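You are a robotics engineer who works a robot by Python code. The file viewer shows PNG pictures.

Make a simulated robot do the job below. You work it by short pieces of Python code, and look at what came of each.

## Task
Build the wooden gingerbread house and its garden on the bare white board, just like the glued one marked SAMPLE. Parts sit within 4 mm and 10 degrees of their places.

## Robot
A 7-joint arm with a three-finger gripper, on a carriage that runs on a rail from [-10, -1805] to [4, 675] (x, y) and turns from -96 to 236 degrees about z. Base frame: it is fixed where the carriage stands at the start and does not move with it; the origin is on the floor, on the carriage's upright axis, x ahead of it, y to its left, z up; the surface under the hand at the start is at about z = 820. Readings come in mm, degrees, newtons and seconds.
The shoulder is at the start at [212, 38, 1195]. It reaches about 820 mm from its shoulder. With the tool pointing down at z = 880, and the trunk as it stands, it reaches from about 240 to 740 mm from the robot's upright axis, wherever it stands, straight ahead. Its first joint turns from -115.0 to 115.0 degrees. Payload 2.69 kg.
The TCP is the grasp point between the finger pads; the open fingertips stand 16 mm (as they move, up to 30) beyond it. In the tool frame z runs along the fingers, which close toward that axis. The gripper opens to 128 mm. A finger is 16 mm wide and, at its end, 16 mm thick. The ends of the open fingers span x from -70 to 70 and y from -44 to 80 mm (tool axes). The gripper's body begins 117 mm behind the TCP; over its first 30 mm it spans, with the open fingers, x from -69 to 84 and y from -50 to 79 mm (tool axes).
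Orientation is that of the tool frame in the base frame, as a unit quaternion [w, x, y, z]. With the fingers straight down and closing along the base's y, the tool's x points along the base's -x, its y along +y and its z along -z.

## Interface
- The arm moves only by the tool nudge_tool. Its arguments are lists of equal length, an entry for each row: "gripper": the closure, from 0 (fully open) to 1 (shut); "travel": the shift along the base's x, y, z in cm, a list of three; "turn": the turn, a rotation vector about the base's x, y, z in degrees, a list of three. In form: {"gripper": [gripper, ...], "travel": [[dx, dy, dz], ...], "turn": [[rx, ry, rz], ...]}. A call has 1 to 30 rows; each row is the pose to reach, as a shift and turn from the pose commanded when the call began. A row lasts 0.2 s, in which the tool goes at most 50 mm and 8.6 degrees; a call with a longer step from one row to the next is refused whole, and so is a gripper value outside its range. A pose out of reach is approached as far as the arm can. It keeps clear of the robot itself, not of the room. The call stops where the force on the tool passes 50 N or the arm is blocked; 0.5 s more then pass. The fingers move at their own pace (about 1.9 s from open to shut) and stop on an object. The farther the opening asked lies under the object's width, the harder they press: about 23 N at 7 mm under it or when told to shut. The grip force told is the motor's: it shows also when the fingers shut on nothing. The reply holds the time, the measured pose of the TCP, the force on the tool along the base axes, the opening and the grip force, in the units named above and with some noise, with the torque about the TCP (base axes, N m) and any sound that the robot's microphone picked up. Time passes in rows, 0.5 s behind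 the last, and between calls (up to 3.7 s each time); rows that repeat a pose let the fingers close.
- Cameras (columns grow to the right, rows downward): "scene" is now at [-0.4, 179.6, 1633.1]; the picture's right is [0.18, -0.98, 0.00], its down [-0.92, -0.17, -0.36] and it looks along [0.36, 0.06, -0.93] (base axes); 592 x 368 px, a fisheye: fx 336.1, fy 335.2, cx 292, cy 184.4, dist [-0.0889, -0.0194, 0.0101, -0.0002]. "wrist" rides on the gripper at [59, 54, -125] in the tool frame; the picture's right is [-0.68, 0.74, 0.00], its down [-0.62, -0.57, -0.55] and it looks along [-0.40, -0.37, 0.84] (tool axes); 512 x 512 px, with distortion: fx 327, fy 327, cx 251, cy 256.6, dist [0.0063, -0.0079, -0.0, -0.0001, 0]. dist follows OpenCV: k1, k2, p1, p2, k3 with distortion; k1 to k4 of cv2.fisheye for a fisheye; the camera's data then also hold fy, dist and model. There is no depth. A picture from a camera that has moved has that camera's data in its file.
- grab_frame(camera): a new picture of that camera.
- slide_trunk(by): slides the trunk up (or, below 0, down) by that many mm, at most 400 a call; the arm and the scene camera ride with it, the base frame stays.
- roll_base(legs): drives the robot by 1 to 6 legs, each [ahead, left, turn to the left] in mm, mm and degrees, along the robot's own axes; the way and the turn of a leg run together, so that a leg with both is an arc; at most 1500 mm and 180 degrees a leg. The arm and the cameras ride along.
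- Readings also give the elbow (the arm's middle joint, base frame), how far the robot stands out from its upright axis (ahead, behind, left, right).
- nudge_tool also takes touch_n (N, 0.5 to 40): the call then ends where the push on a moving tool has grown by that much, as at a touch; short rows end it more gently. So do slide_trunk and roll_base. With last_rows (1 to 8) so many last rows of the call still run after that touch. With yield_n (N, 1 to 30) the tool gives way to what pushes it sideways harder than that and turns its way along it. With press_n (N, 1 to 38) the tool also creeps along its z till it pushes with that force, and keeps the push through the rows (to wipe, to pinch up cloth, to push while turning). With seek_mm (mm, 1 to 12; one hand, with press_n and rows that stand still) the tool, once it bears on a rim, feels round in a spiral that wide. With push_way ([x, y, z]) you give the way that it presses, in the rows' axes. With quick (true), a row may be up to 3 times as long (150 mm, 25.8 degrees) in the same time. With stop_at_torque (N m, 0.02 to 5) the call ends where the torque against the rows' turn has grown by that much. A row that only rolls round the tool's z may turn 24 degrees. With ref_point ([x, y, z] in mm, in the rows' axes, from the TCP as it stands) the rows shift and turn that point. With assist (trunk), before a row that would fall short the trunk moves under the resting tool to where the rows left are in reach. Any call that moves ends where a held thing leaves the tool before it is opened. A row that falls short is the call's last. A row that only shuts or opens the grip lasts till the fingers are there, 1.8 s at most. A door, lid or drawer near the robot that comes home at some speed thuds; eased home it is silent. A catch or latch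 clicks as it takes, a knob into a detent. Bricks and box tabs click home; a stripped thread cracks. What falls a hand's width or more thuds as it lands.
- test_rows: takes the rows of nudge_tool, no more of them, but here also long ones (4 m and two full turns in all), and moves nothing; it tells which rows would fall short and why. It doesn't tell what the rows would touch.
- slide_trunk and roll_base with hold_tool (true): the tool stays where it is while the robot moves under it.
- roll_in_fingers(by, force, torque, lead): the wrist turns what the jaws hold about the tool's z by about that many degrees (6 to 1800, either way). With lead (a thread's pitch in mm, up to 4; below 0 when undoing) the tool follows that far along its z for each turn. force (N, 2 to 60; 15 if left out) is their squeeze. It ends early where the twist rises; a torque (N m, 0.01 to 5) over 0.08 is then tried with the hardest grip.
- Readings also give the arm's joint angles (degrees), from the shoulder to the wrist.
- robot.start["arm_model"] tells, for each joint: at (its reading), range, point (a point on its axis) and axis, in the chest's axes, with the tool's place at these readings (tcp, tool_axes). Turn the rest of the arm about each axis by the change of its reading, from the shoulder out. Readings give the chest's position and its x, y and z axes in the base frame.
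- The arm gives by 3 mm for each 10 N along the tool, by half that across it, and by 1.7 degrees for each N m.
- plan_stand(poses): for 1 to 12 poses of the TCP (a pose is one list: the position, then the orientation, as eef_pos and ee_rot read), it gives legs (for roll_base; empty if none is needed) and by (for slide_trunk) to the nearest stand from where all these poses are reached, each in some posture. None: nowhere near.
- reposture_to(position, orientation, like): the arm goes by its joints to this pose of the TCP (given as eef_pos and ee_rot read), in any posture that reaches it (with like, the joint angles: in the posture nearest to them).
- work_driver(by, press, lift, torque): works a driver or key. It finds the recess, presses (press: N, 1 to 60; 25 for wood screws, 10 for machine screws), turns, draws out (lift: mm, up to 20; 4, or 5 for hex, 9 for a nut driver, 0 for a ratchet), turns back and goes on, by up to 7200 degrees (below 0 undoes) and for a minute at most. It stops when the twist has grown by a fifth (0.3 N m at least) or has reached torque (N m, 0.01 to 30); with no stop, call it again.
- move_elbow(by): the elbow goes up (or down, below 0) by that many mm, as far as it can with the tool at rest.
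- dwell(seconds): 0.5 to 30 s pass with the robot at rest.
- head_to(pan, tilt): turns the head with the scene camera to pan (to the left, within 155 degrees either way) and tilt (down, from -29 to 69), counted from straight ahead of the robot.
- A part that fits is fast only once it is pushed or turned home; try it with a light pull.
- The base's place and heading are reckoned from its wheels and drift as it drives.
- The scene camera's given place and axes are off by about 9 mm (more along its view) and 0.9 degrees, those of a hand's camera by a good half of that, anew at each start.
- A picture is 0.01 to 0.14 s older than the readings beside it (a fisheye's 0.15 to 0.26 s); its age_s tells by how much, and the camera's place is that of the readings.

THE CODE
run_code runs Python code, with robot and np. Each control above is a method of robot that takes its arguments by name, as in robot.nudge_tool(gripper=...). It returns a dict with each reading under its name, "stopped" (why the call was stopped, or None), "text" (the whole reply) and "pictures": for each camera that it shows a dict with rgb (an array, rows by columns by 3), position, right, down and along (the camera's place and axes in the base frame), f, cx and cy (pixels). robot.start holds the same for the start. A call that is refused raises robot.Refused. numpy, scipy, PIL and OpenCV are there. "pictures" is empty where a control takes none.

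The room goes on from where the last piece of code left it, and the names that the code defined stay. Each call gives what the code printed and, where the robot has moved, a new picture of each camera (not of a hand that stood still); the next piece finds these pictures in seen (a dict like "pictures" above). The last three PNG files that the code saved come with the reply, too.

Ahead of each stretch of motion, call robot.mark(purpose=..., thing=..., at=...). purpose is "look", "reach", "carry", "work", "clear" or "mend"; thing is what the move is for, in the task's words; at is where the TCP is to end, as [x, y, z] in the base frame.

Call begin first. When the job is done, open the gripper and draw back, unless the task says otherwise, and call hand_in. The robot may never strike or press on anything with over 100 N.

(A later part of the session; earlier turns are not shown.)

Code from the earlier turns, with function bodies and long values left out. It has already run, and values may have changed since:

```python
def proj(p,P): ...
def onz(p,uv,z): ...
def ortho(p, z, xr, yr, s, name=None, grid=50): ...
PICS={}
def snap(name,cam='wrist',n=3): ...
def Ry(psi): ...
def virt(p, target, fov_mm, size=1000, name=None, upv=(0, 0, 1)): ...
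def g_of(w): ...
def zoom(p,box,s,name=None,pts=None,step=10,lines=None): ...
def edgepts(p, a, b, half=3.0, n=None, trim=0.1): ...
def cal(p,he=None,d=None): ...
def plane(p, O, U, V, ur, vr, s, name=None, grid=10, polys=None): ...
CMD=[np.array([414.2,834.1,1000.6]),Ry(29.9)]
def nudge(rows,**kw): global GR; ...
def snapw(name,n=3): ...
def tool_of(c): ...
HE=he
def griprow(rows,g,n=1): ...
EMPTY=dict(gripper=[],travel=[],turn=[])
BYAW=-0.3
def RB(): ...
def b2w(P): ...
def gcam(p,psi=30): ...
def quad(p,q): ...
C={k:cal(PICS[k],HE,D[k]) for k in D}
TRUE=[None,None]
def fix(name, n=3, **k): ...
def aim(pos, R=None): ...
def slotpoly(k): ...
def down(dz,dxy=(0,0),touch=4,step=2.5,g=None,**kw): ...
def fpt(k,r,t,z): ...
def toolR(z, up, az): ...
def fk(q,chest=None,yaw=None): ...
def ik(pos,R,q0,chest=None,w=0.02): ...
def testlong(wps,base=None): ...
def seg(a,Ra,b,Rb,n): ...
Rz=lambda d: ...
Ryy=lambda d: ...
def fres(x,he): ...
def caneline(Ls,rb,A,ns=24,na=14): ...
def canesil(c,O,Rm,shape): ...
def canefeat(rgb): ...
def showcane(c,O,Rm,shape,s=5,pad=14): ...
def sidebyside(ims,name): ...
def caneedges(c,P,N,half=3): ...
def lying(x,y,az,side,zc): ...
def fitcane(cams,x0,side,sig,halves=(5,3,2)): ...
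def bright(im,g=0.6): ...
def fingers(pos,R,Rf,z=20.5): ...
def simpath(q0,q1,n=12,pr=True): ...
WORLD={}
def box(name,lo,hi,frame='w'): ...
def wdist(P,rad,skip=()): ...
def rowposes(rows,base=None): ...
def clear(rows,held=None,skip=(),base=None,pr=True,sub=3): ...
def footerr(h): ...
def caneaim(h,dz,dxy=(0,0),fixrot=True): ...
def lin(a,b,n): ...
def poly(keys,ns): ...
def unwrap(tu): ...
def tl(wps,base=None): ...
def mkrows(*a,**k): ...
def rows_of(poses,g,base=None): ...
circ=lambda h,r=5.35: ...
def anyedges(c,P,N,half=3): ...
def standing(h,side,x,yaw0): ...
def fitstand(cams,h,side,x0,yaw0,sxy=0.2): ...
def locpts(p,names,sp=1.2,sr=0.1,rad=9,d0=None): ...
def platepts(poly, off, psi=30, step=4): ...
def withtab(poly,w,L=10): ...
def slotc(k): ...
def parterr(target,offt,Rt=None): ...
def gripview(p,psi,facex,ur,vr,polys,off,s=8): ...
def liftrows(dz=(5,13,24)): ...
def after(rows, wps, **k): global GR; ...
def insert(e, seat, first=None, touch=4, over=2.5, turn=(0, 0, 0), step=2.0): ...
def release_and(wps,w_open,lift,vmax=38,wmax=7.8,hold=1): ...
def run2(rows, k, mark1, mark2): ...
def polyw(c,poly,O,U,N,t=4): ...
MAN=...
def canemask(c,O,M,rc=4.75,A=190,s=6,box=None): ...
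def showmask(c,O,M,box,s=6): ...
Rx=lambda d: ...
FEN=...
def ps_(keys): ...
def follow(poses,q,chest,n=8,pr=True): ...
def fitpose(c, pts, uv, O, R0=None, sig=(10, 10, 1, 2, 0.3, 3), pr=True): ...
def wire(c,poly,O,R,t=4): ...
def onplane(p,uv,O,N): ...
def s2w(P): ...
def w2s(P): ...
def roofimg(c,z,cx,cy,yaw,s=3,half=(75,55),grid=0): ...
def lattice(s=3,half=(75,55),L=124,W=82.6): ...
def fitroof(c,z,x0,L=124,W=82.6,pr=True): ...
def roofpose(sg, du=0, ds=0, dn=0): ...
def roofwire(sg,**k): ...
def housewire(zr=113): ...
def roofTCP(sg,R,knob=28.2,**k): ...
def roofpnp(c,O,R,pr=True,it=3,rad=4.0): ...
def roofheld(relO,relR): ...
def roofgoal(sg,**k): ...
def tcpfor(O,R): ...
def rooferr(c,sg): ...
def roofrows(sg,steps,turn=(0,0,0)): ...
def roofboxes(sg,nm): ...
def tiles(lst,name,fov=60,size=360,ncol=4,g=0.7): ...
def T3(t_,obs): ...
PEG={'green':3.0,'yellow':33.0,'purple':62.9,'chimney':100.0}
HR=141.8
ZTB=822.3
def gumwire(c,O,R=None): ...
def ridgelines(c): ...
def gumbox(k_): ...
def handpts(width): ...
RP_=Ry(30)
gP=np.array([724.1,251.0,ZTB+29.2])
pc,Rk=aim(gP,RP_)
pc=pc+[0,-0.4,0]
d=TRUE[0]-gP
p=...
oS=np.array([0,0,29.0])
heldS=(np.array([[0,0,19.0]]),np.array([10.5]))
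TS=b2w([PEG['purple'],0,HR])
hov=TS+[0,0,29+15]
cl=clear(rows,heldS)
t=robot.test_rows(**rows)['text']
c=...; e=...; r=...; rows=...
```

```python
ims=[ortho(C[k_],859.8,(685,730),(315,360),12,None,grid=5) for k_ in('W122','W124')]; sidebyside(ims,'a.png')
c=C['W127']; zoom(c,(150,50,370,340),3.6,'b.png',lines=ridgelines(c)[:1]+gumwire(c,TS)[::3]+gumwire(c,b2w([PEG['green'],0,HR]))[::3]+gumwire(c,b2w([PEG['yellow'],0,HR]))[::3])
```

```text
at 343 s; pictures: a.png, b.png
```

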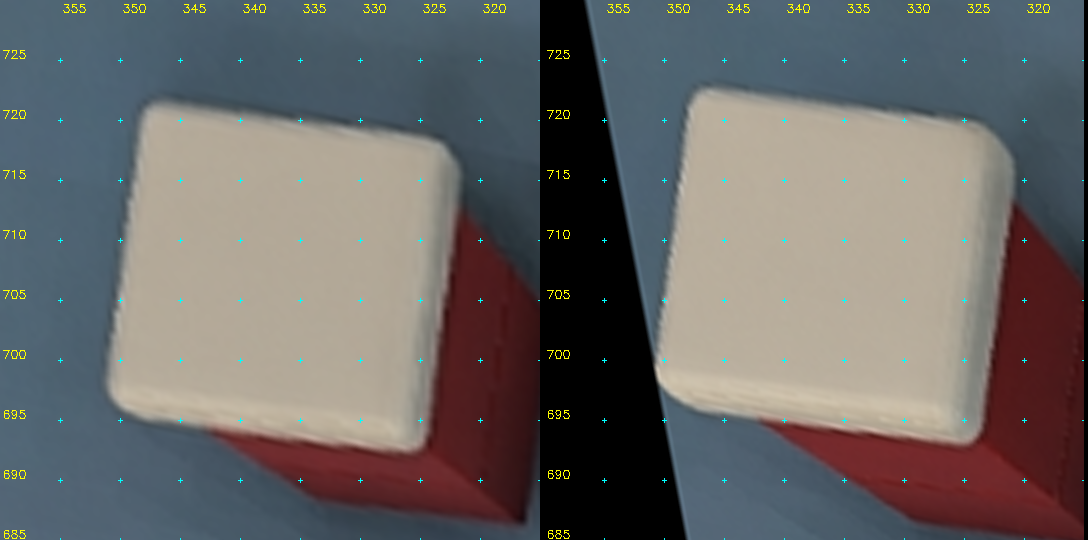

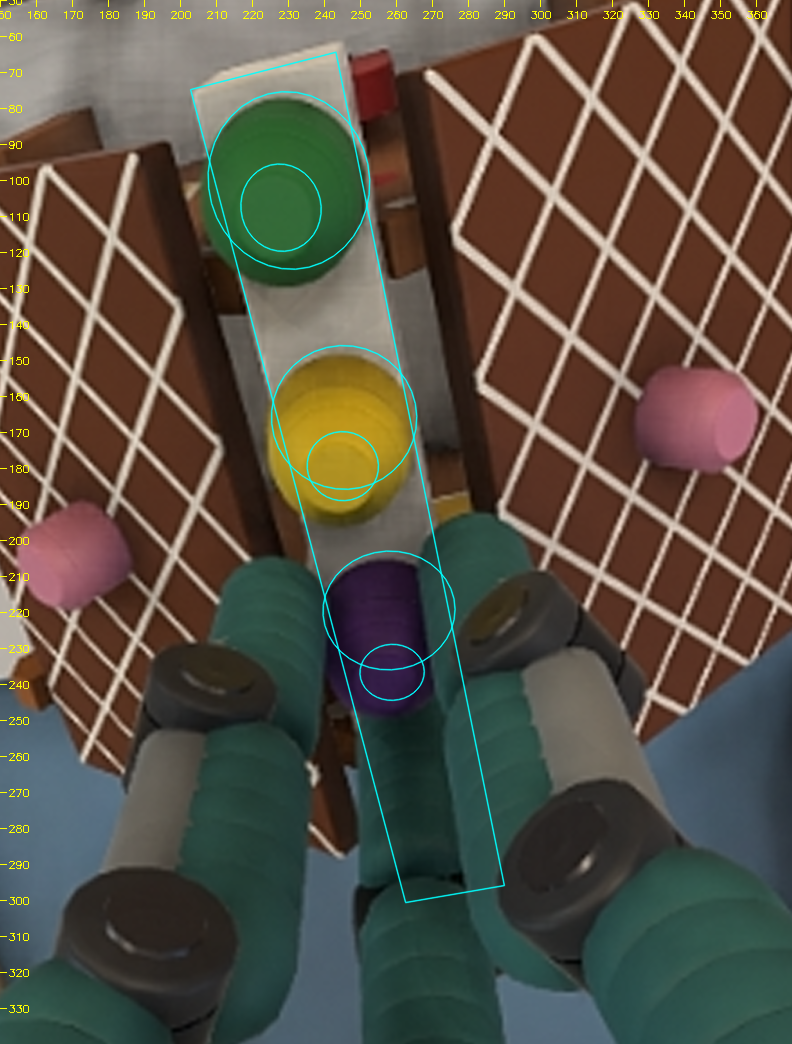

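```python
WORLD.pop('peg_purple'); gumbox('purple'); WORLD['chimney']=(np.array([708,337.3,841.]),np.array([12.5,12.5,19.]),-8.)
RC_=Ry(22); Cb=np.array([708,337.3,ZTB]); offC=np.array([2.5,0,-39.0]); oC=Ry(30).inv().apply(offC); gC_=Cb-RC_.apply(oC); print(gC_)
CMD[0]=np.array([485.9,467.2,1012.0])
rows,k=release_and([([560,430,1050],Ry(27),g_of(34)),(gC_+[-22,12,95],Ry(23),g_of(44)),(gC_+[0,0,48],RC_,g_of(44))],25,30)
cl=clear(rows); t=robot.test_rows(**rows)['text']; print(t); print(tl([(gC_+[0,0,44],RC_),(gC_,RC_)]))
clear(rows_of([(gC_+[0,0,20],RC_),(gC_,RC_)],g_of(44),base=(gC_+[0,0,42],RC_)),base=(gC_+[0,0,42],RC_),skip=('table',))
assert t.startswith('every') and min(o[0] for o in cl[4:])>7
r=run2(rows,k,dict(purpose='clear',thing='purple gumdrop',at=[485.9,467.2,1042]),dict(purpose='reach',thing='chimney',at=gC_.round(1).tolist()))
p=snapw('W128'); c=cal(p,HE); C['W128']=c; TRUE[0],TRUE[1]=tool_of(c); print(TRUE[0]-CMD[0])
def chimwire(c,O,R):
    sq=np.array([(-1,-1),(1,-1),(1,1),(-1,1),(-1,-1)],float); return [proj(c,O+R.apply(np.c_[sq*a_,np.full(5,h_)])) for a_,h_ in((11,0),(12.5,33.5),(12.5,36.5))]
zoom(c,(190,140,330,270),7,'a.png',lines=chimwire(c,Cb,Rz(-8)))
```

```text
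[705.52432983 337.64793275 861.3       ]
clearance [(0.2, 'g_purple', 'finger1'), (0.2, 'g_purple', 'finger1'), (0.2, 'g_purple', 'finger1'), (7.0, 'g_purple', 'finger1'), (14.0, 'g_purple', 'finger1'), 16, 24, 35, 45, 67, 86, 66, 36, 25, 25]
every row is in reach
every row is in reach
clearance [(6.5, 'chimney', 'finger1'), (6.4, 'chimney', 'finger1')]
t 344.9 pos [484.9, 466.0, 1041.2] rotvec vs down [-0.1  0.  30.1] F [0.7, -0.6, 0.2] T [-0.02, -0.02, 0.02] w 24.7 gf 0.0 J [-67.9, 56.9, 28.0, 101.1, -16.1, 59.4, -35.6] STOP: None
    ["joints allow a turn about the tool's z of: [210.0, -150.0]"]
    meas-plan [-1.  -1.2 -0.8] [-0.1  0.3  0.1]
t 347.6 pos [704.6, 335.5, 909.9] rotvec vs down [ 0.   0.3 22.3] F [-0.8, 0.4, -0.1] T [-0.03, -0.05, -0.01] w 44.4 gf 0.1 J [-27.6, 26.0, 70.3, 47.7, -20.4, 73.4, -41.8] STOP: None
    ["joints allow a turn about the tool's z of: [230.0, -140.0]"]
    meas-plan [-0.9 -2.1  0.6] [-0.1  0.3  0.3]
W128 cam in tool (meas, cmd) [  58.8   55.2 -123.7] [  60.    53.2 -124.7]
[-0.93511313 -1.17056858 -1.01213804]
at 348 s; pictures: scene, wrist, a.png
```

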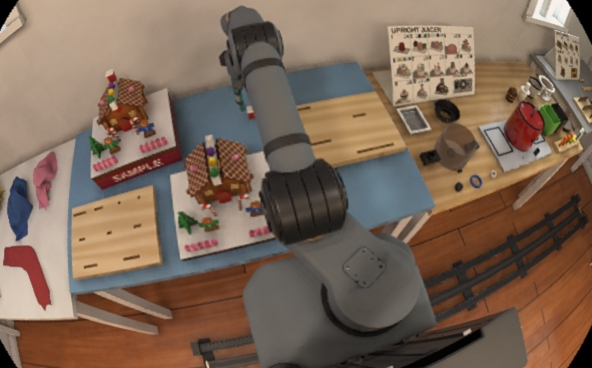

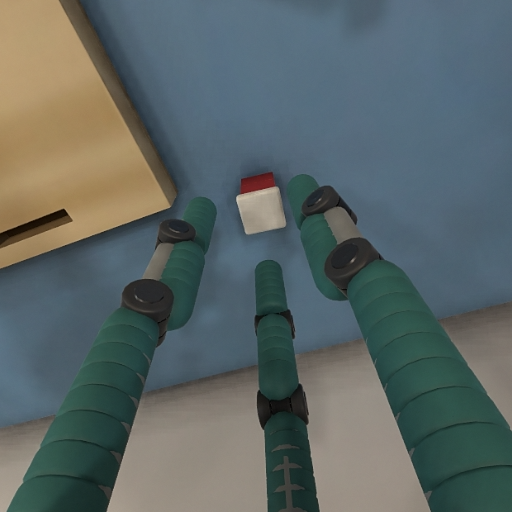

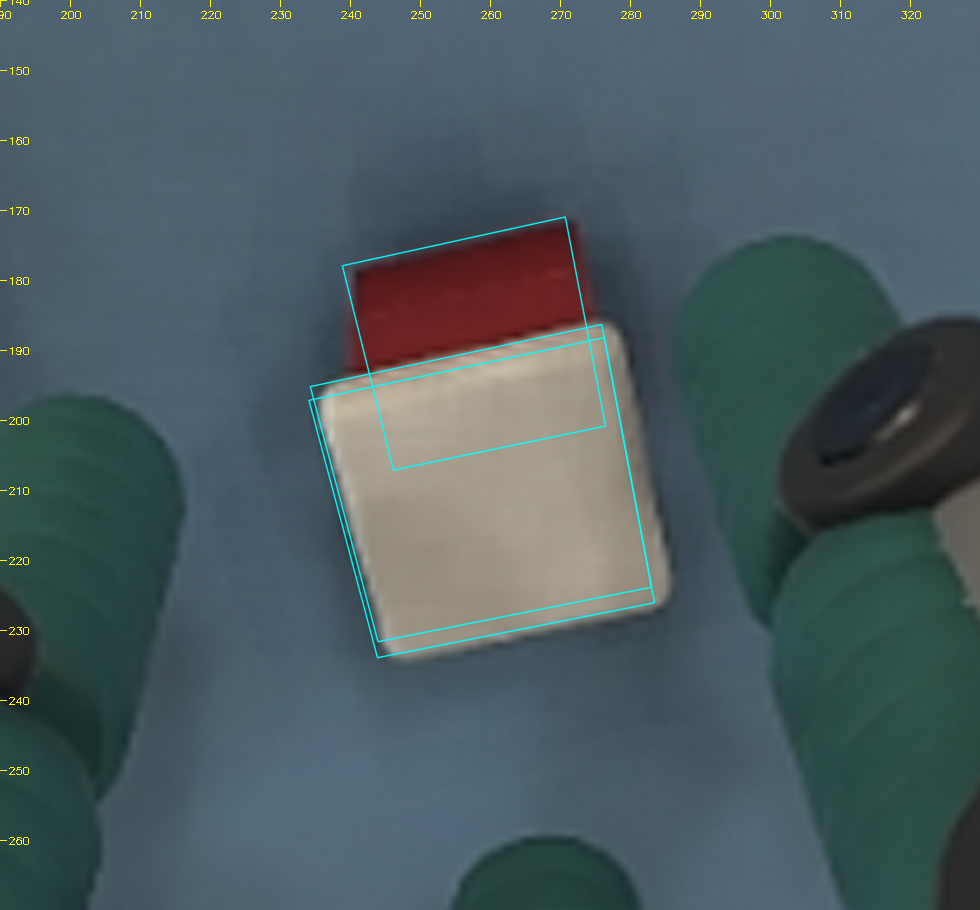

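```python
def chimwire(c,O,R):
    sq=np.array([(-1,-1),(1,-1),(1,1),(-1,1),(-1,-1)],float); return [proj(c,O+R.apply(np.c_[sq*a_,np.full(5,h_)])) for a_,h_ in((11,0),(12.9,33.5),(12.9,36.5))]
Cb=np.array([708.3,338.45,ZTB]); gC_=Cb-RC_.apply(oC); pc,Rk=aim(gC_,RC_); pc=pc+[-0.8,-0.5,-0.5]; print(pc-CMD[0])
rows=mkrows([(pc+[0,0,25],Rk,g_of(44)),(pc,Rk,g_of(42))],14,7); rows=griprow(rows,rows['gripper'][-1],1)
robot.mark(purpose='reach',thing='chimney',at=gC_.round(1).tolist())
r=nudge(rows,touch_n=3)
p=snapw('W129'); c=cal(p,HE); C['W129']=c; TRUE[0],TRUE[1]=tool_of(c); print(TRUE[0]-gC_)
Oc=TRUE[0]+TRUE[1].apply(oC); Oc[2]=ZTB
zoom(c,(190,160,330,300),7,'a.png',lines=chimwire(c,Oc,TRUE[1]*Ry(30).inv()))
```

```text
[  0.43511313   1.82056858 -47.48786196]
t 350.1 pos [705.1, 337.8, 860.9] rotvec vs down [-0.1  0.1 21.6] F [-0.4, 0.0, -1.0] T [0.01, 0.0, 0.0] w 42.3 gf 0.1 J [-28.5, 26.8, 77.6, 43.4, -19.2, 69.4, -39.7] STOP: None
    ["joints allow a turn about the tool's z of: [220.0, -140.0]"]
    meas-plan [-0.9 -1.7 -0.9] [-0.1  0.4 -0.1]
W129 cam in tool (meas, cmd) [  59.1   55.2 -125.5] [  59.5   54.1 -125.1]
[-0.94582514 -0.0892142  -0.11684861]
at 350 s; pictures: scene, wrist, a.png
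```

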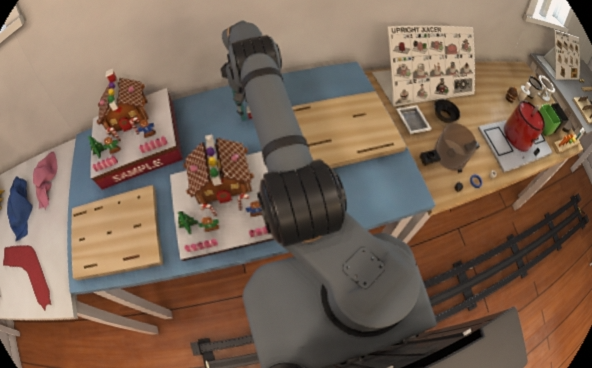

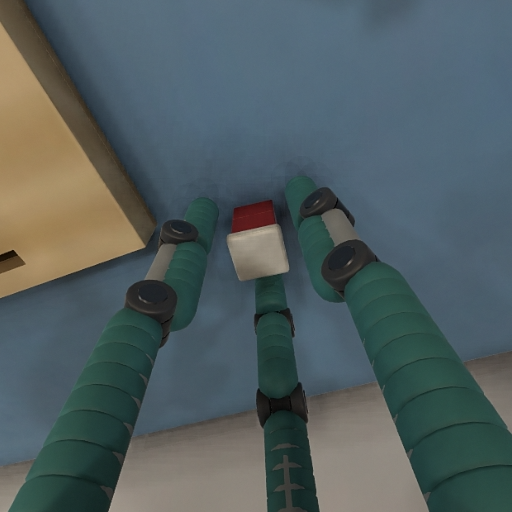

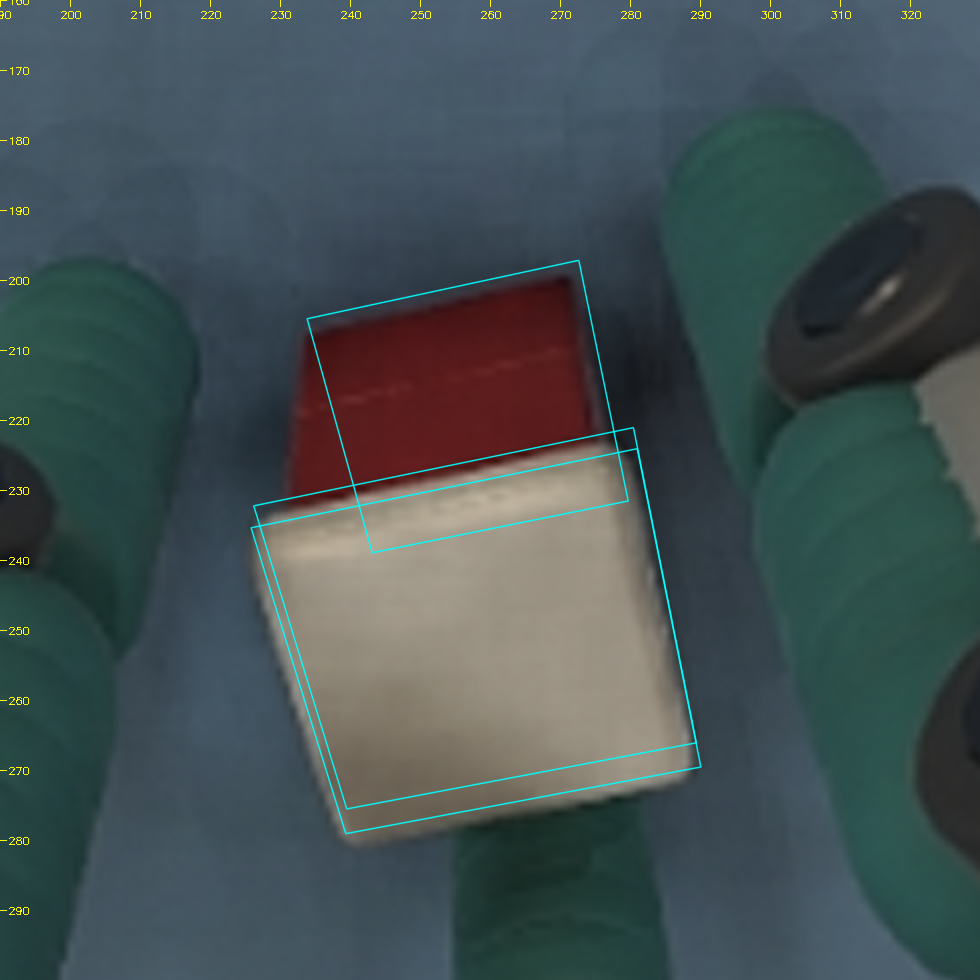

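```python
rows=dict(gripper=[g_of(37)],travel=[[0.08,-0.05,0]],turn=[[0,0,0.2]]); rows=griprow(rows,1.0,2)
r=nudge(rows)
p=snapw('W130'); c=cal(p,HE); C['W130']=c; TRUE[0],TRUE[1]=tool_of(c); print(TRUE[0]-gC_)
Oc=TRUE[0]+TRUE[1].apply(oC); Oc[2]=ZTB
zoom(c,(190,160,330,300),7,'a.png',lines=chimwire(c,Oc,TRUE[1]*Ry(30).inv()))
```

```text
t 351.1 pos [706.3, 337.9, 861.7] rotvec vs down [-0.1  0.1 21.6] F [-0.2, -0.4, -0.1] T [-0.02, -0.01, 0.01] w 29.8 gf 23.3 J [-28.1, 26.3, 77.7, 43.0, -19.3, 69.8, -39.7] STOP: None
    ['mean force: [0.05, -0.11, 0.8]', "joints allow a turn about the tool's z of: [220.0, -140.0]"]
    meas-plan [-0.5 -1.1 -0.1] [-0.1  0.4 -0.3]
W130 cam in tool (meas, cmd) [  57.8   54.2 -126.4] [  57.4   53.7 -126.7]
[ 1.88373887 -0.40624477  1.49804772]
at 351 s; pictures: scene, wrist, a.png
```

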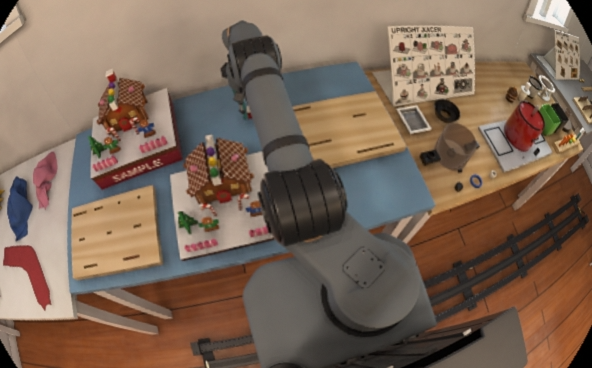

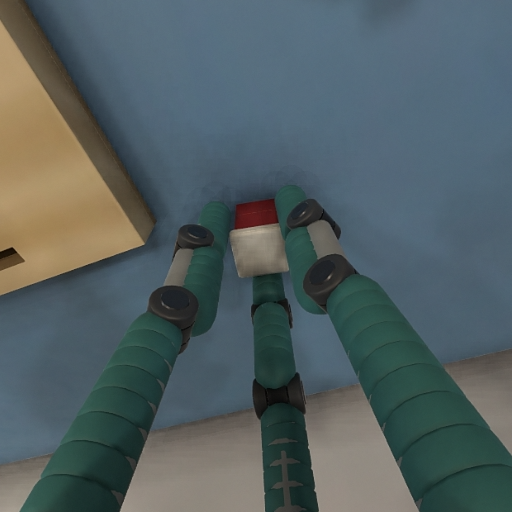

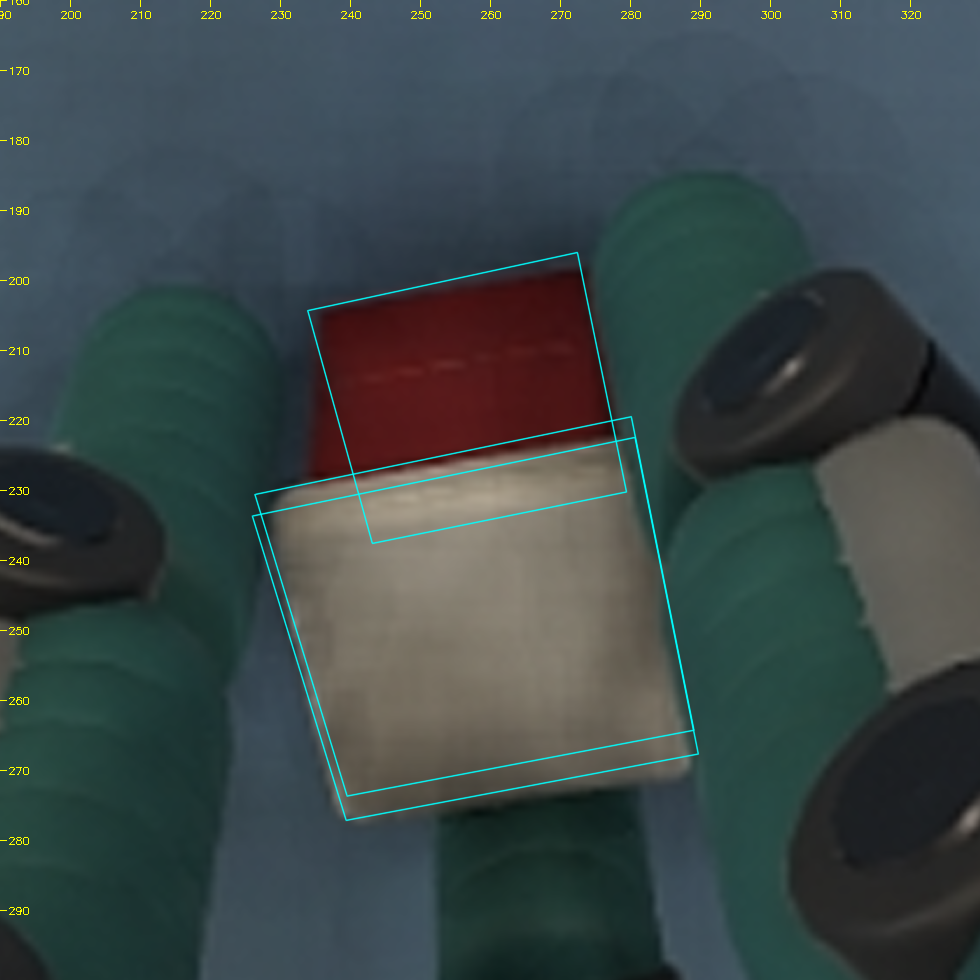

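```python
def chimheld(p,zb=-39.3,pr=True,guess=None):
    g=gcam(p,30)   # grip frame: x toward the single finger, TCP at the origin
    x=np.array([2.5,0,0.]) if guess is None else guess
    out={}
    for it in range(2):
        R=Rz(x[2]); O=np.array([x[0],x[1],zb]); E={}
        for nm,a,b in(('base',(-11,-9,0),(-11,9,0)),('far',(12.6,-9,36.8),(12.6,9,36.8)),('capn',(-12.7,-9,33.2),(-12.7,9,33.2))):
            q=proj(g,O+R.apply([a,b])); pts_=edgepts(p,q[0],q[1],4.0 if it==0 else 2.5,trim=0.02); w=onz(g,pts_,zb+a[2]); k_=np.polyfit(w[:,1],w[:,0],1); E[nm]=(k_[1],-np.degrees(np.arctan(k_[0])))
        x[2]=np.mean([E[n_][1] for n_ in E])
    if pr: print({n_:np.round(v_,2) for n_,v_ in E.items()})
    return E
chimheld(PICS['W129']); chimheld(PICS['W130'])
for k_ in('W129','W130'):
    g=gcam(PICS[k_],30); 
sidebyside([bright(plane(gcam(PICS[k_],30),[0,0,z_],[0,-1,0],[1,0,0],(-20,20),(-16,22),9,None,grid=5),.7) for z_ in(-39.3,-3.0) for k_ in('W129','W130')],'a.png')
```

```text
{'base': array([-7.41,  0.75]), 'far': array([16.28,  0.71]), 'capn': array([-9.28,  0.86])}
{'base': array([-8.34, -3.27]), 'far': array([15.26, -3.03]), 'capn': array([-10.2 ,  -3.09])}
at 351 s; pictures: a.png
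```

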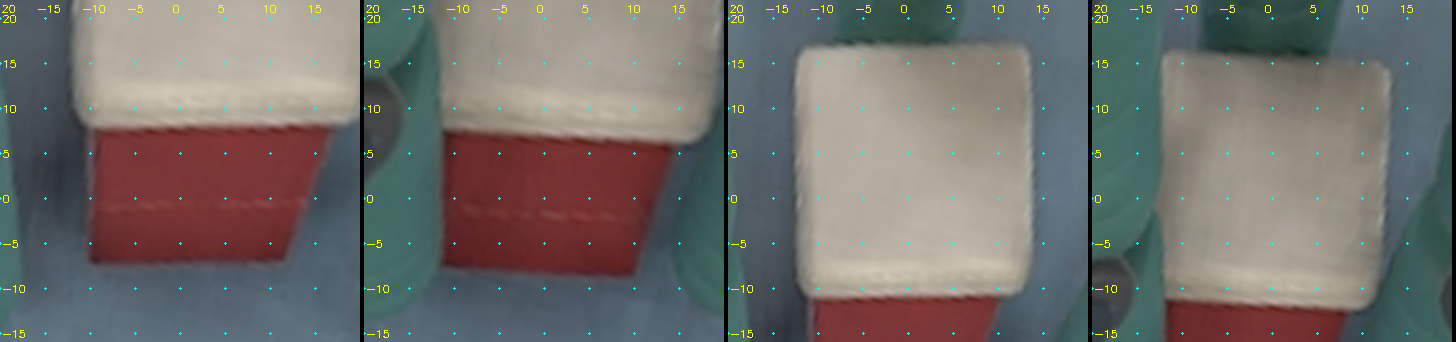

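```python
offC=np.array([2.65,0,-39.3]); oC=Ry(30).inv().apply(offC); RCp=Ry(30+BYAW+3.1)
TS=b2w([PEG['chimney']+0.3,-0.2,HR]); seatC=TS-RCp.apply(oC); hov=seatC+[0,0,20]
heldC=(Ry(30).inv().apply(np.array([[a,b,h_] for a in(-9,9) for b in(-9,9) for h_ in(3,18,34)],float)+offC),np.full(12,3.5))
rows=after(liftrows((5,18,40)),[([660,365,990],Ry(26),1),([570,435,1062],Ry(31),1),(hov+[8,-6,10],RCp,1),(hov,RCp,1)],vmax=36); rows=griprow(rows,1,1)
cl=clear(rows,heldC,skip=('chimney',)); t=robot.test_rows(**rows)['text']; print(t); assert t.startswith('every') and min(o[0] for o in cl[3:])>3
robot.mark(purpose='carry',thing='chimney',at=seatC.round(1).tolist())
r=nudge(rows)
c=fix('W131',sp=1.5,sr=0.15); e=parterr(TS,oC,RCp); print(TRUE[0]-CMD[0]); chimheld(PICS['W131'])
im=plane(c,b2w([55,0,HR]),RB().apply([0,-1,0]),RB().apply([1,0,0]),(-30,30),(-70,60),7,None,polys=[[(-8.8,-64.3),(8.8,-64.3),(8.8,64.3),(-8.8,64.3)]])
im2=plane(c,b2w([55,0,HR+18.3]),RB().apply([0,-1,0]),RB().apply([1,0,0]),(-30,30),(-70,60),7,None,polys=[[(4.4*np.cos(a),u_-55+4.4*np.sin(a)) for a in np.arange(0,6.3,.3)] for u_ in(3,33,62.9)])
sidebyside([im,im2],'a.png')
```

```text
clearance [(1.1, 'table', 'held'), (8.8, 'table', 'held'), 24, 44, 64, 89, 99, 79, 59, 48, 34, 17, (9.4, 'peg_chimney', 'held'), (9.4, 'peg_chimney', 'held')]
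every row is in reach
t 354.3 pos [518.6, 465.4, 1041.3] rotvec vs down [ 0.1  0.2 32.9] F [0.1, 0.4, -0.1] T [0.0, -0.01, -0.02] w 29.8 gf 22.6 J [-61.4, 50.1, 31.6, 94.4, -17.1, 63.6, -39.4] STOP: None
    ["joints allow a turn about the tool's z of: [220.0, -140.0]"]
    meas-plan [-1.5 -2.4 -1.7] [0.  0.3 0.1]
W131 cam in tool (meas, cmd) [  58.8   54.2 -125.1] [  61.1   52.5 -123.8]
locate: n 50 mad 0.07 d [ 0.14  0.12 -0.23  0.02  0.   -0.02 -0.03] tool [ 518.8   465.53 1040.76] [ 0.24  0.29 32.84]
part-target [-1.54 -2.14 17.74] [0.14 0.34 0.08]
[-1.30690939 -2.2356356  -2.24230092]
{'base': array([-8.42, -3.57]), 'far': array([15.22, -3.96]), 'capn': array([-10.28,  -3.42])}
at 354 s; pictures: scene, wrist, a.png
```

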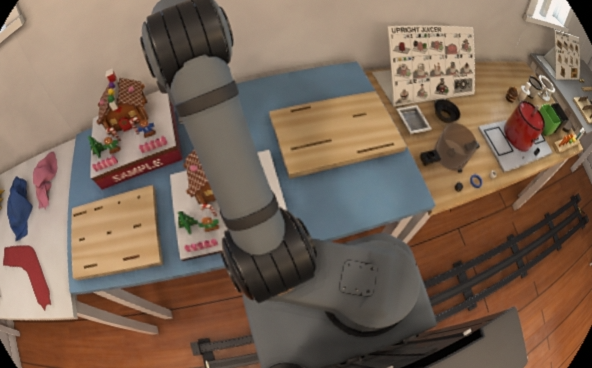

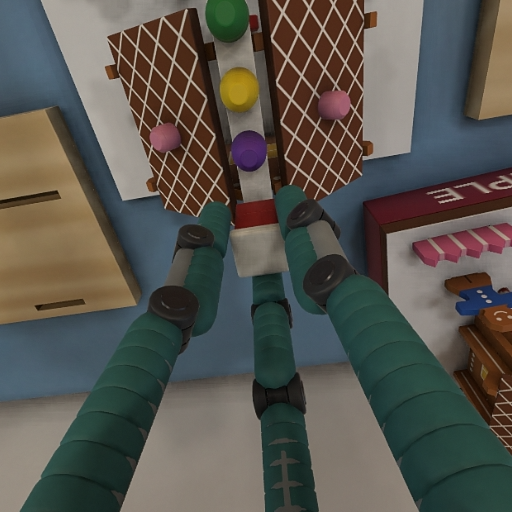

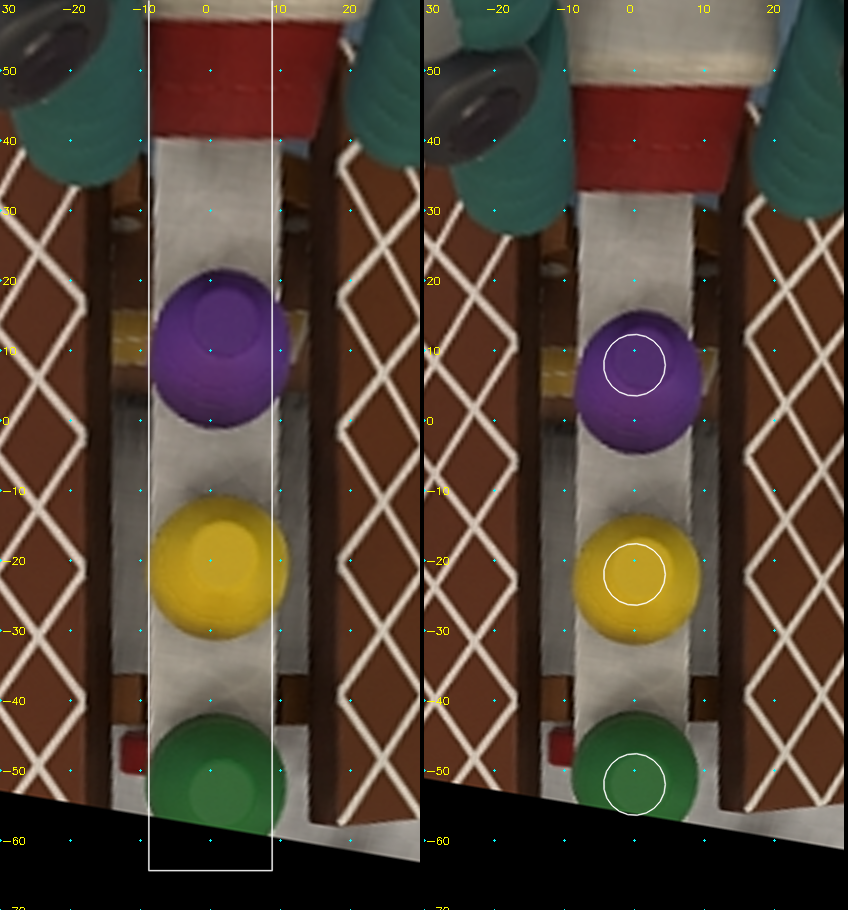

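```python
TS=b2w([100.7,-1.0,HR]); offC=np.array([2.58,0,-39.3]); oC=Ry(30).inv().apply(offC); RCp=Ry(30+BYAW+3.4)
rows=dict(gripper=[1.0]*3,travel=[[0.14,0.06,-0.2],[0.14,0.06,-0.38],[0.14,0.06,-0.38]],turn=[[0,-0.2,0.2]]*3)
r=nudge(rows,touch_n=3)
c=fix('W132',sp=1.5,sr=0.15); e=parterr(TS,oC,RCp); print(TRUE[0]-CMD[0])
```

```text
t 355.1 pos [522.0, 468.0, 1038.5] rotvec vs down [ 0.1  0.2 32.9] F [-0.5, 0.2, -0.8] T [0.01, 0.01, 0.01] w 29.8 gf 22.6 J [-61.3, 49.8, 32.3, 94.0, -17.0, 63.3, -39.1] STOP: None
    ["joints allow a turn about the tool's z of: [220.0, -140.0]"]
    meas-plan [ 0.5 -0.4 -0.7] [ 0.   0.5 -0.1]
W132 cam in tool (meas, cmd) [  59.1   54.9 -125.1] [  58.1   53.8 -125.1]
locate: n 48 mad 0.08 d [-0.1   0.04 -0.46  0.06 -0.02  0.02 -0.02] tool [ 521.45  468.15 1037.82] [ 0.07  0.31 32.87]
part-target [ 0.67  1.18 14.8 ] [-0.02  0.31 -0.19]
[-0.05523656 -0.21107622 -1.38352685]
at 355 s; pictures: scene, wrist
```

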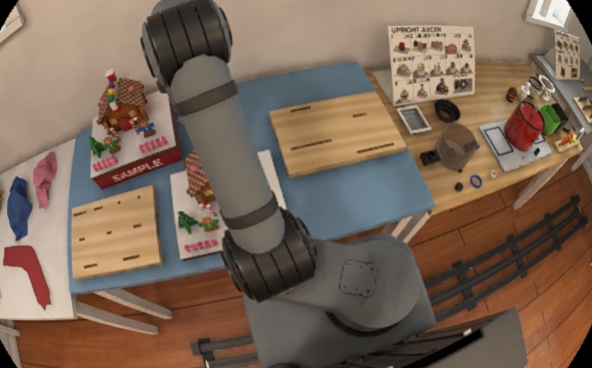

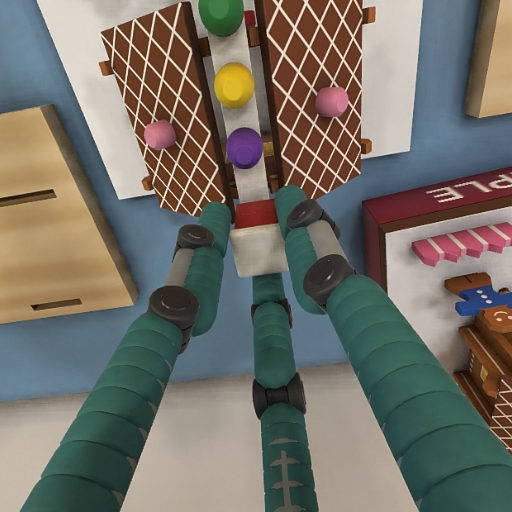

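```python
zs=[0.5,1.2,2.5,4,6,8,10,12,13.5,15,16.5,18]
rows=dict(gripper=[1.0]*len(zs),travel=[[-0.06,-0.09,-z/10] for z in zs],turn=[[0,0,0.1]]*len(zs))
r=nudge(rows,touch_n=3.5)
c=fix('W133',sp=1.5,sr=0.15); e=parterr(TS,oC,RCp); print(TRUE[0]-CMD[0]); chimheld(PICS['W133'])
im=plane(c,b2w([55,0,HR]),RB().apply([0,-1,0]),RB().apply([1,0,0]),(-30,30),(-70,60),7,'a.png',polys=[[(-8.8,-64.3),(8.8,-64.3),(8.8,64.3),(-8.8,64.3)]])
```

```text
t 358.1 pos [519.8, 465.6, 1023.7] rotvec vs down [ 0.1  0.2 32.9] F [0.2, 0.1, 0.6] T [0.02, 0.01, 0.0] w 31.4 gf 23.1 J [-61.8, 50.5, 33.6, 95.3, -16.0, 60.1, -38.5] STOP: stopped in row 12: the force on the tool changed by as much as was asked; the commanded pose now lies on the row's line, as far along as the tool got
    ["joints allow a turn about the tool's z of: [220.0, -140.0]", "stopped in row 12: the force on the tool changed by as much as was asked; the commanded pose now lies on the row's line, as far along as the tool got"]
    meas-plan [-1.1 -1.9  2.5] [ 0.   0.5 -0.2]
W133 cam in tool (meas, cmd) [  57.7   54.7 -126.2] [  56.8   54.2 -126.9]
locate: n 47 mad 0.08 d [-0.28  0.1  -0.69  0.03  0.05 -0.09 -0.08] tool [ 520.46  466.5  1023.93] [ 0.1   0.26 32.88]
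part-target [-0.3  -0.45  0.92] [ 0.02  0.27 -0.18]
[0.65838345 0.89693314 0.23404542]
{'base': array([-7.63, -5.54]), 'far': array([16.17, -6.18]), 'capn': array([-9.42, -5.93])}
at 358 s; pictures: scene, wrist, a.png
```

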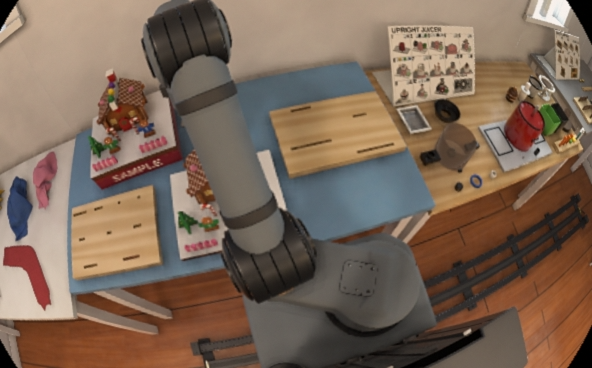

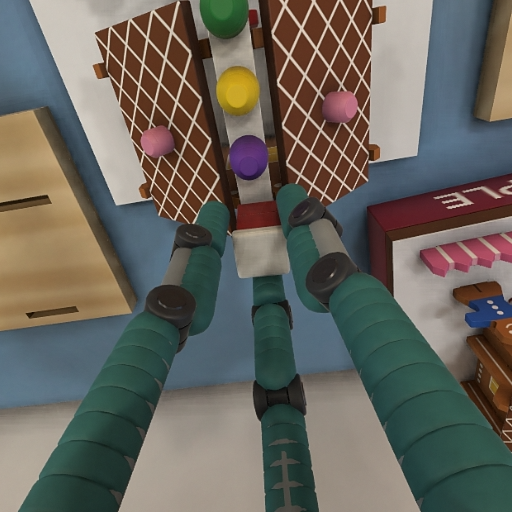

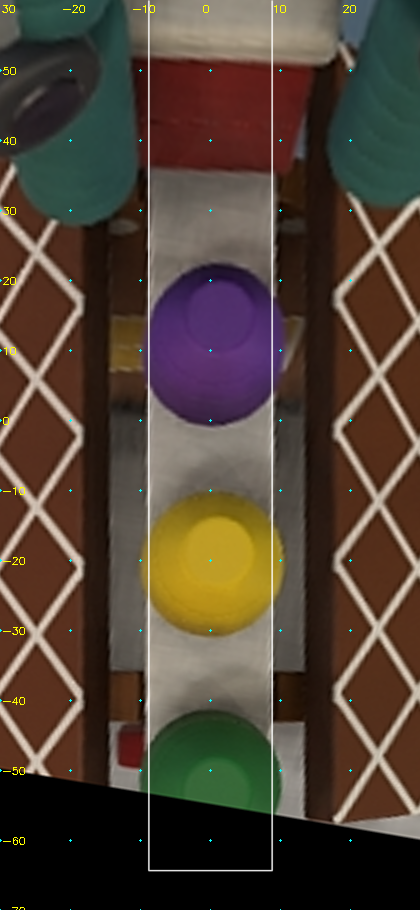

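```python
WORLD.pop('chimney'); WORLD.pop('peg_chimney'); box('chimP',[88.5,-13,142],[114.5,13,180],'b')
CMD[0]=np.array([520.6,466.8,1023.8])
endp=np.array([385,440,1190.])
rows,k=release_and([([500,464,1110],Ry(32),g_of(62)),(endp,Ry(30),0.0)],44,42)
cl=clear(rows); t=robot.test_rows(**rows)['text']; print(t)
assert t.startswith('every') and min(o[0] for o in cl[4:])>7
r=run2(rows,k,dict(purpose='clear',thing='chimney',at=[520.6,466.8,1066]),dict(purpose='clear',thing='gingerbread house',at=endp.tolist()))
c=fix('W134',n=5,sp=1.5,sr=0.15)
zoom(c,(100,0,420,320),3.4,'a.png',step=50)
s=snap('S10','scene',5); zoom(s,(80,60,320,280),4.5,'b.png',step=50)
```

```text
clearance [(4.7, 'chimP', 'finger1'), (4.7, 'chimP', 'finger1'), (4.7, 'chimP', 'finger1'), (9.7, 'chimP', 'finger1'), 25, 43, 67, 84, 102, 121, 141, 157, 163]
every row is in reach
t 359.6 pos [520.6, 466.0, 1065.8] rotvec vs down [ 0.1  0.2 32.9] F [0.5, -0.4, -0.4] T [0.0, -0.02, 0.0] w 44.3 gf 0.0 J [-59.4, 47.5, 28.9, 92.8, -18.8, 68.9, -40.7] STOP: None
    ["joints allow a turn about the tool's z of: [220.0, -140.0]"]
    meas-plan [ 0.  -0.8  0. ] [ 0.   0.5 -0.2]
t 361.9 pos [383.7, 439.4, 1189.2] rotvec vs down [ 0.   0.2 30. ] F [-0.5, 0.2, -0.2] T [-0.01, 0.01, 0.01] w 127.6 gf 0.1 J [-62.3, 51.2, -3.2, 107.5, -26.8, 90.6, -46.4] STOP: None
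    ["joints allow a turn about the tool's z of: [220.0, -140.0]"]
    meas-plan [-1.3 -0.6 -0.8] [-0.1  0.2  0. ]
W134 cam in tool (meas, cmd) [  58.4   54.7 -125.5] [  59.4   54.7 -125. ]
locate: n 102 mad 0.06 d [-0.    0.91 -0.64  0.06 -0.04 -0.04 -0.04] tool [ 384.12  440.92 1188.8 ] [ 0.    0.22 30.08]
at 362 s; pictures: scene, wrist, a.png, b.png
```

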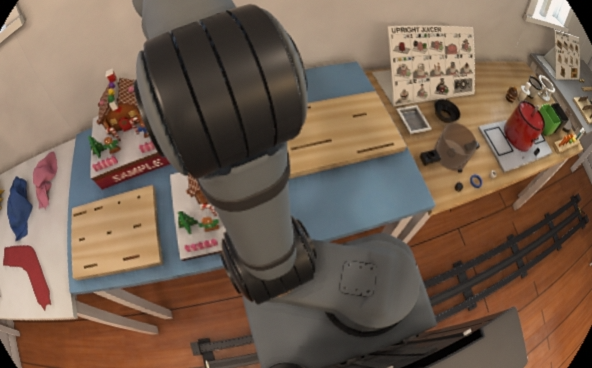

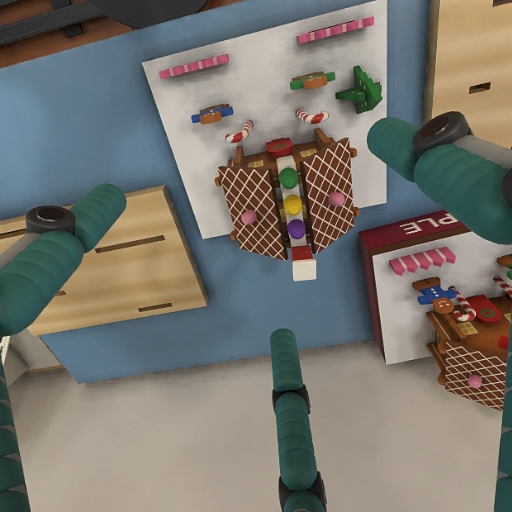

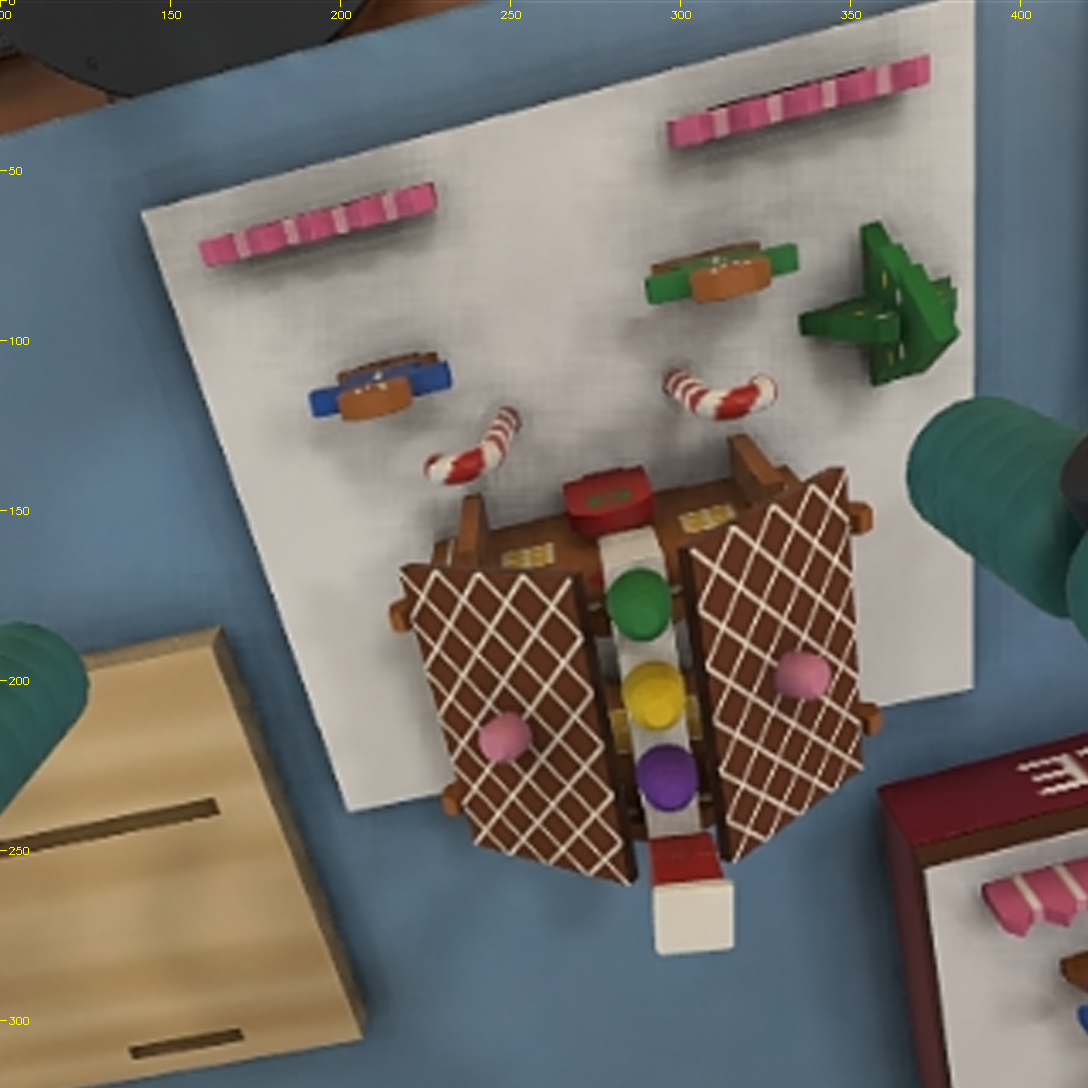

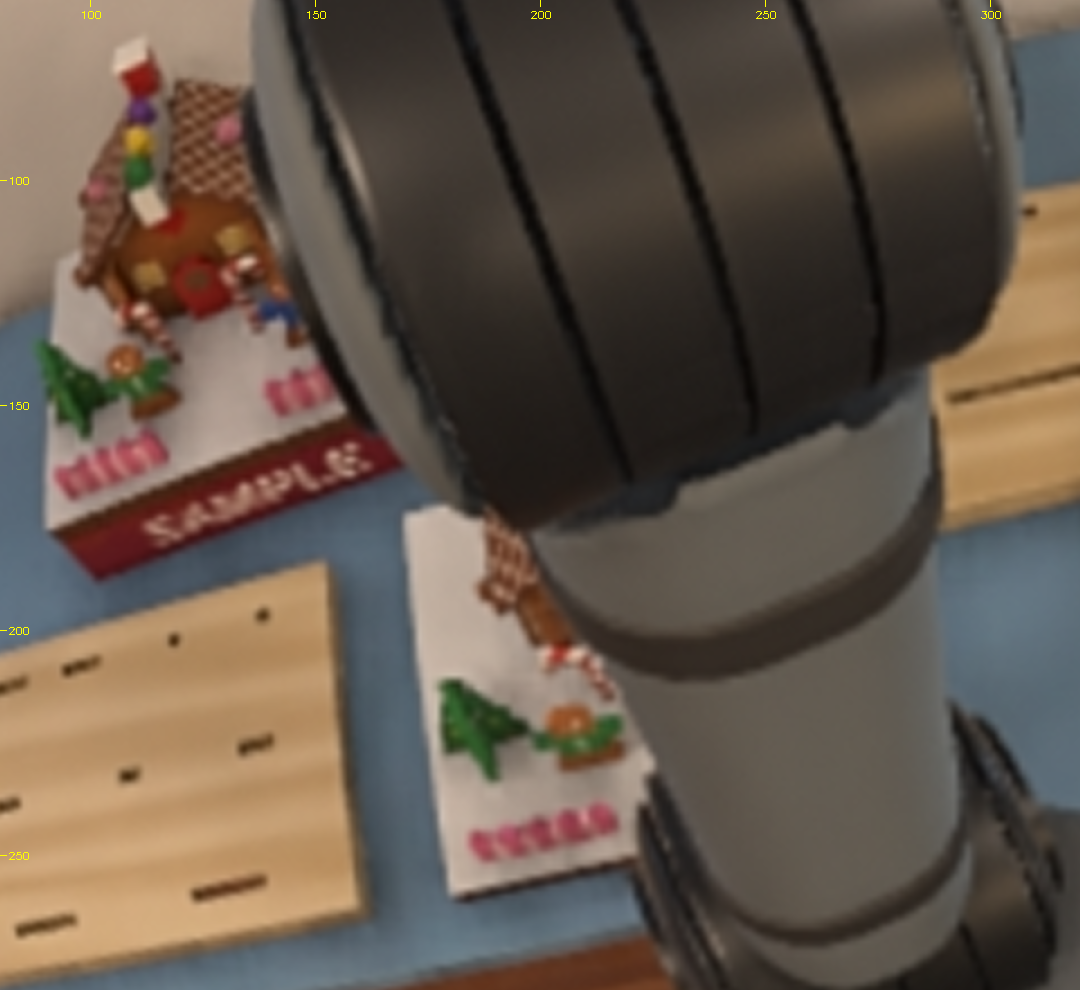

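```python
c=C['W134']
for sg in(-1,1):
    O_,R_=roofpnp(c,*roofgoal(sg,ds=.5,dn=.9)); o,up,n=roofpose(sg); d=RB().inv().apply(O_-roofgoal(sg)[0]); print(sg,np.round([d[0],d@up,d@n],2))
print(MAN[:3] if 'MAN' in globals() else None, FEN[:3])
L=[]
for k_ in('green','blue'): L+=polyw(c,MAN,slotc(k_),RB().apply([0,1,0]),RB().apply([1,0,0]))[:1]
for k_ in('fenceL','fenceR'): L+=polyw(c,FEN,slotc(k_),RB().apply([0,1,0]),RB().apply([1,0,0]))[:1]
for sg in(-1,1):
    a=np.radians(np.arange(180,-1,-15)); P=np.r_[[[-30,sg*34,0]],np.c_[np.full(len(a),-30),sg*(45+11*np.cos(a)),55+11*np.sin(a)]]; L.append(proj(c,b2w(P)))
for k_ in('green','yellow','purple'): L+=gumwire(c,b2w([PEG[k_],0,HR]))[::3]
L+=chimwire(c,b2w([100,0,HR]),RB())[::2]
v=virt(c,b2w([0,0,50]),400,1200); 
zoom(c,(140,10,400,300),4.2,'a.png',lines=L,step=50)
im=plane(c,b2w([100,0,HR+37]),RB().apply([0,-1,0]),RB().apply([1,0,0]),(-22,22),(-22,22),12,None,grid=5,polys=[[(-12.9,-12.9),(12.9,-12.9),(12.9,12.9),(-12.9,12.9)]])
im2=plane(c,b2w([-30,0,66]),RB().apply([0,-1,0]),RB().apply([1,0,0]),(-70,70),(-22,22),7,None,grid=5)
sidebyside([im,im2],'b.png')
sidebyside([virt(c,b2w([-10,0,50]),420,700)['rgb'],virt(C['W2'],s2w([-10,0,60]),420,700)['rgb']],'c.png')
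```

```text
roof n 34 res 0.05 O [477.66 418.11 947.56] rot [39.87  0.06 -0.47]
-1 [ 0.51 -0.64  1.64]
roof n 33 res 0.04 O [477.39 517.8  947.74] rot [-39.92   0.32  -0.29]
1 [-0.37  0.11  1.25]
[(-19.5, 0), (-19.5, 5), (-12, 22)] [(-42.5, 0), (-42.5, 26.5), (-36, 33)]
at 362 s; pictures: a.png, b.png, c.png
```

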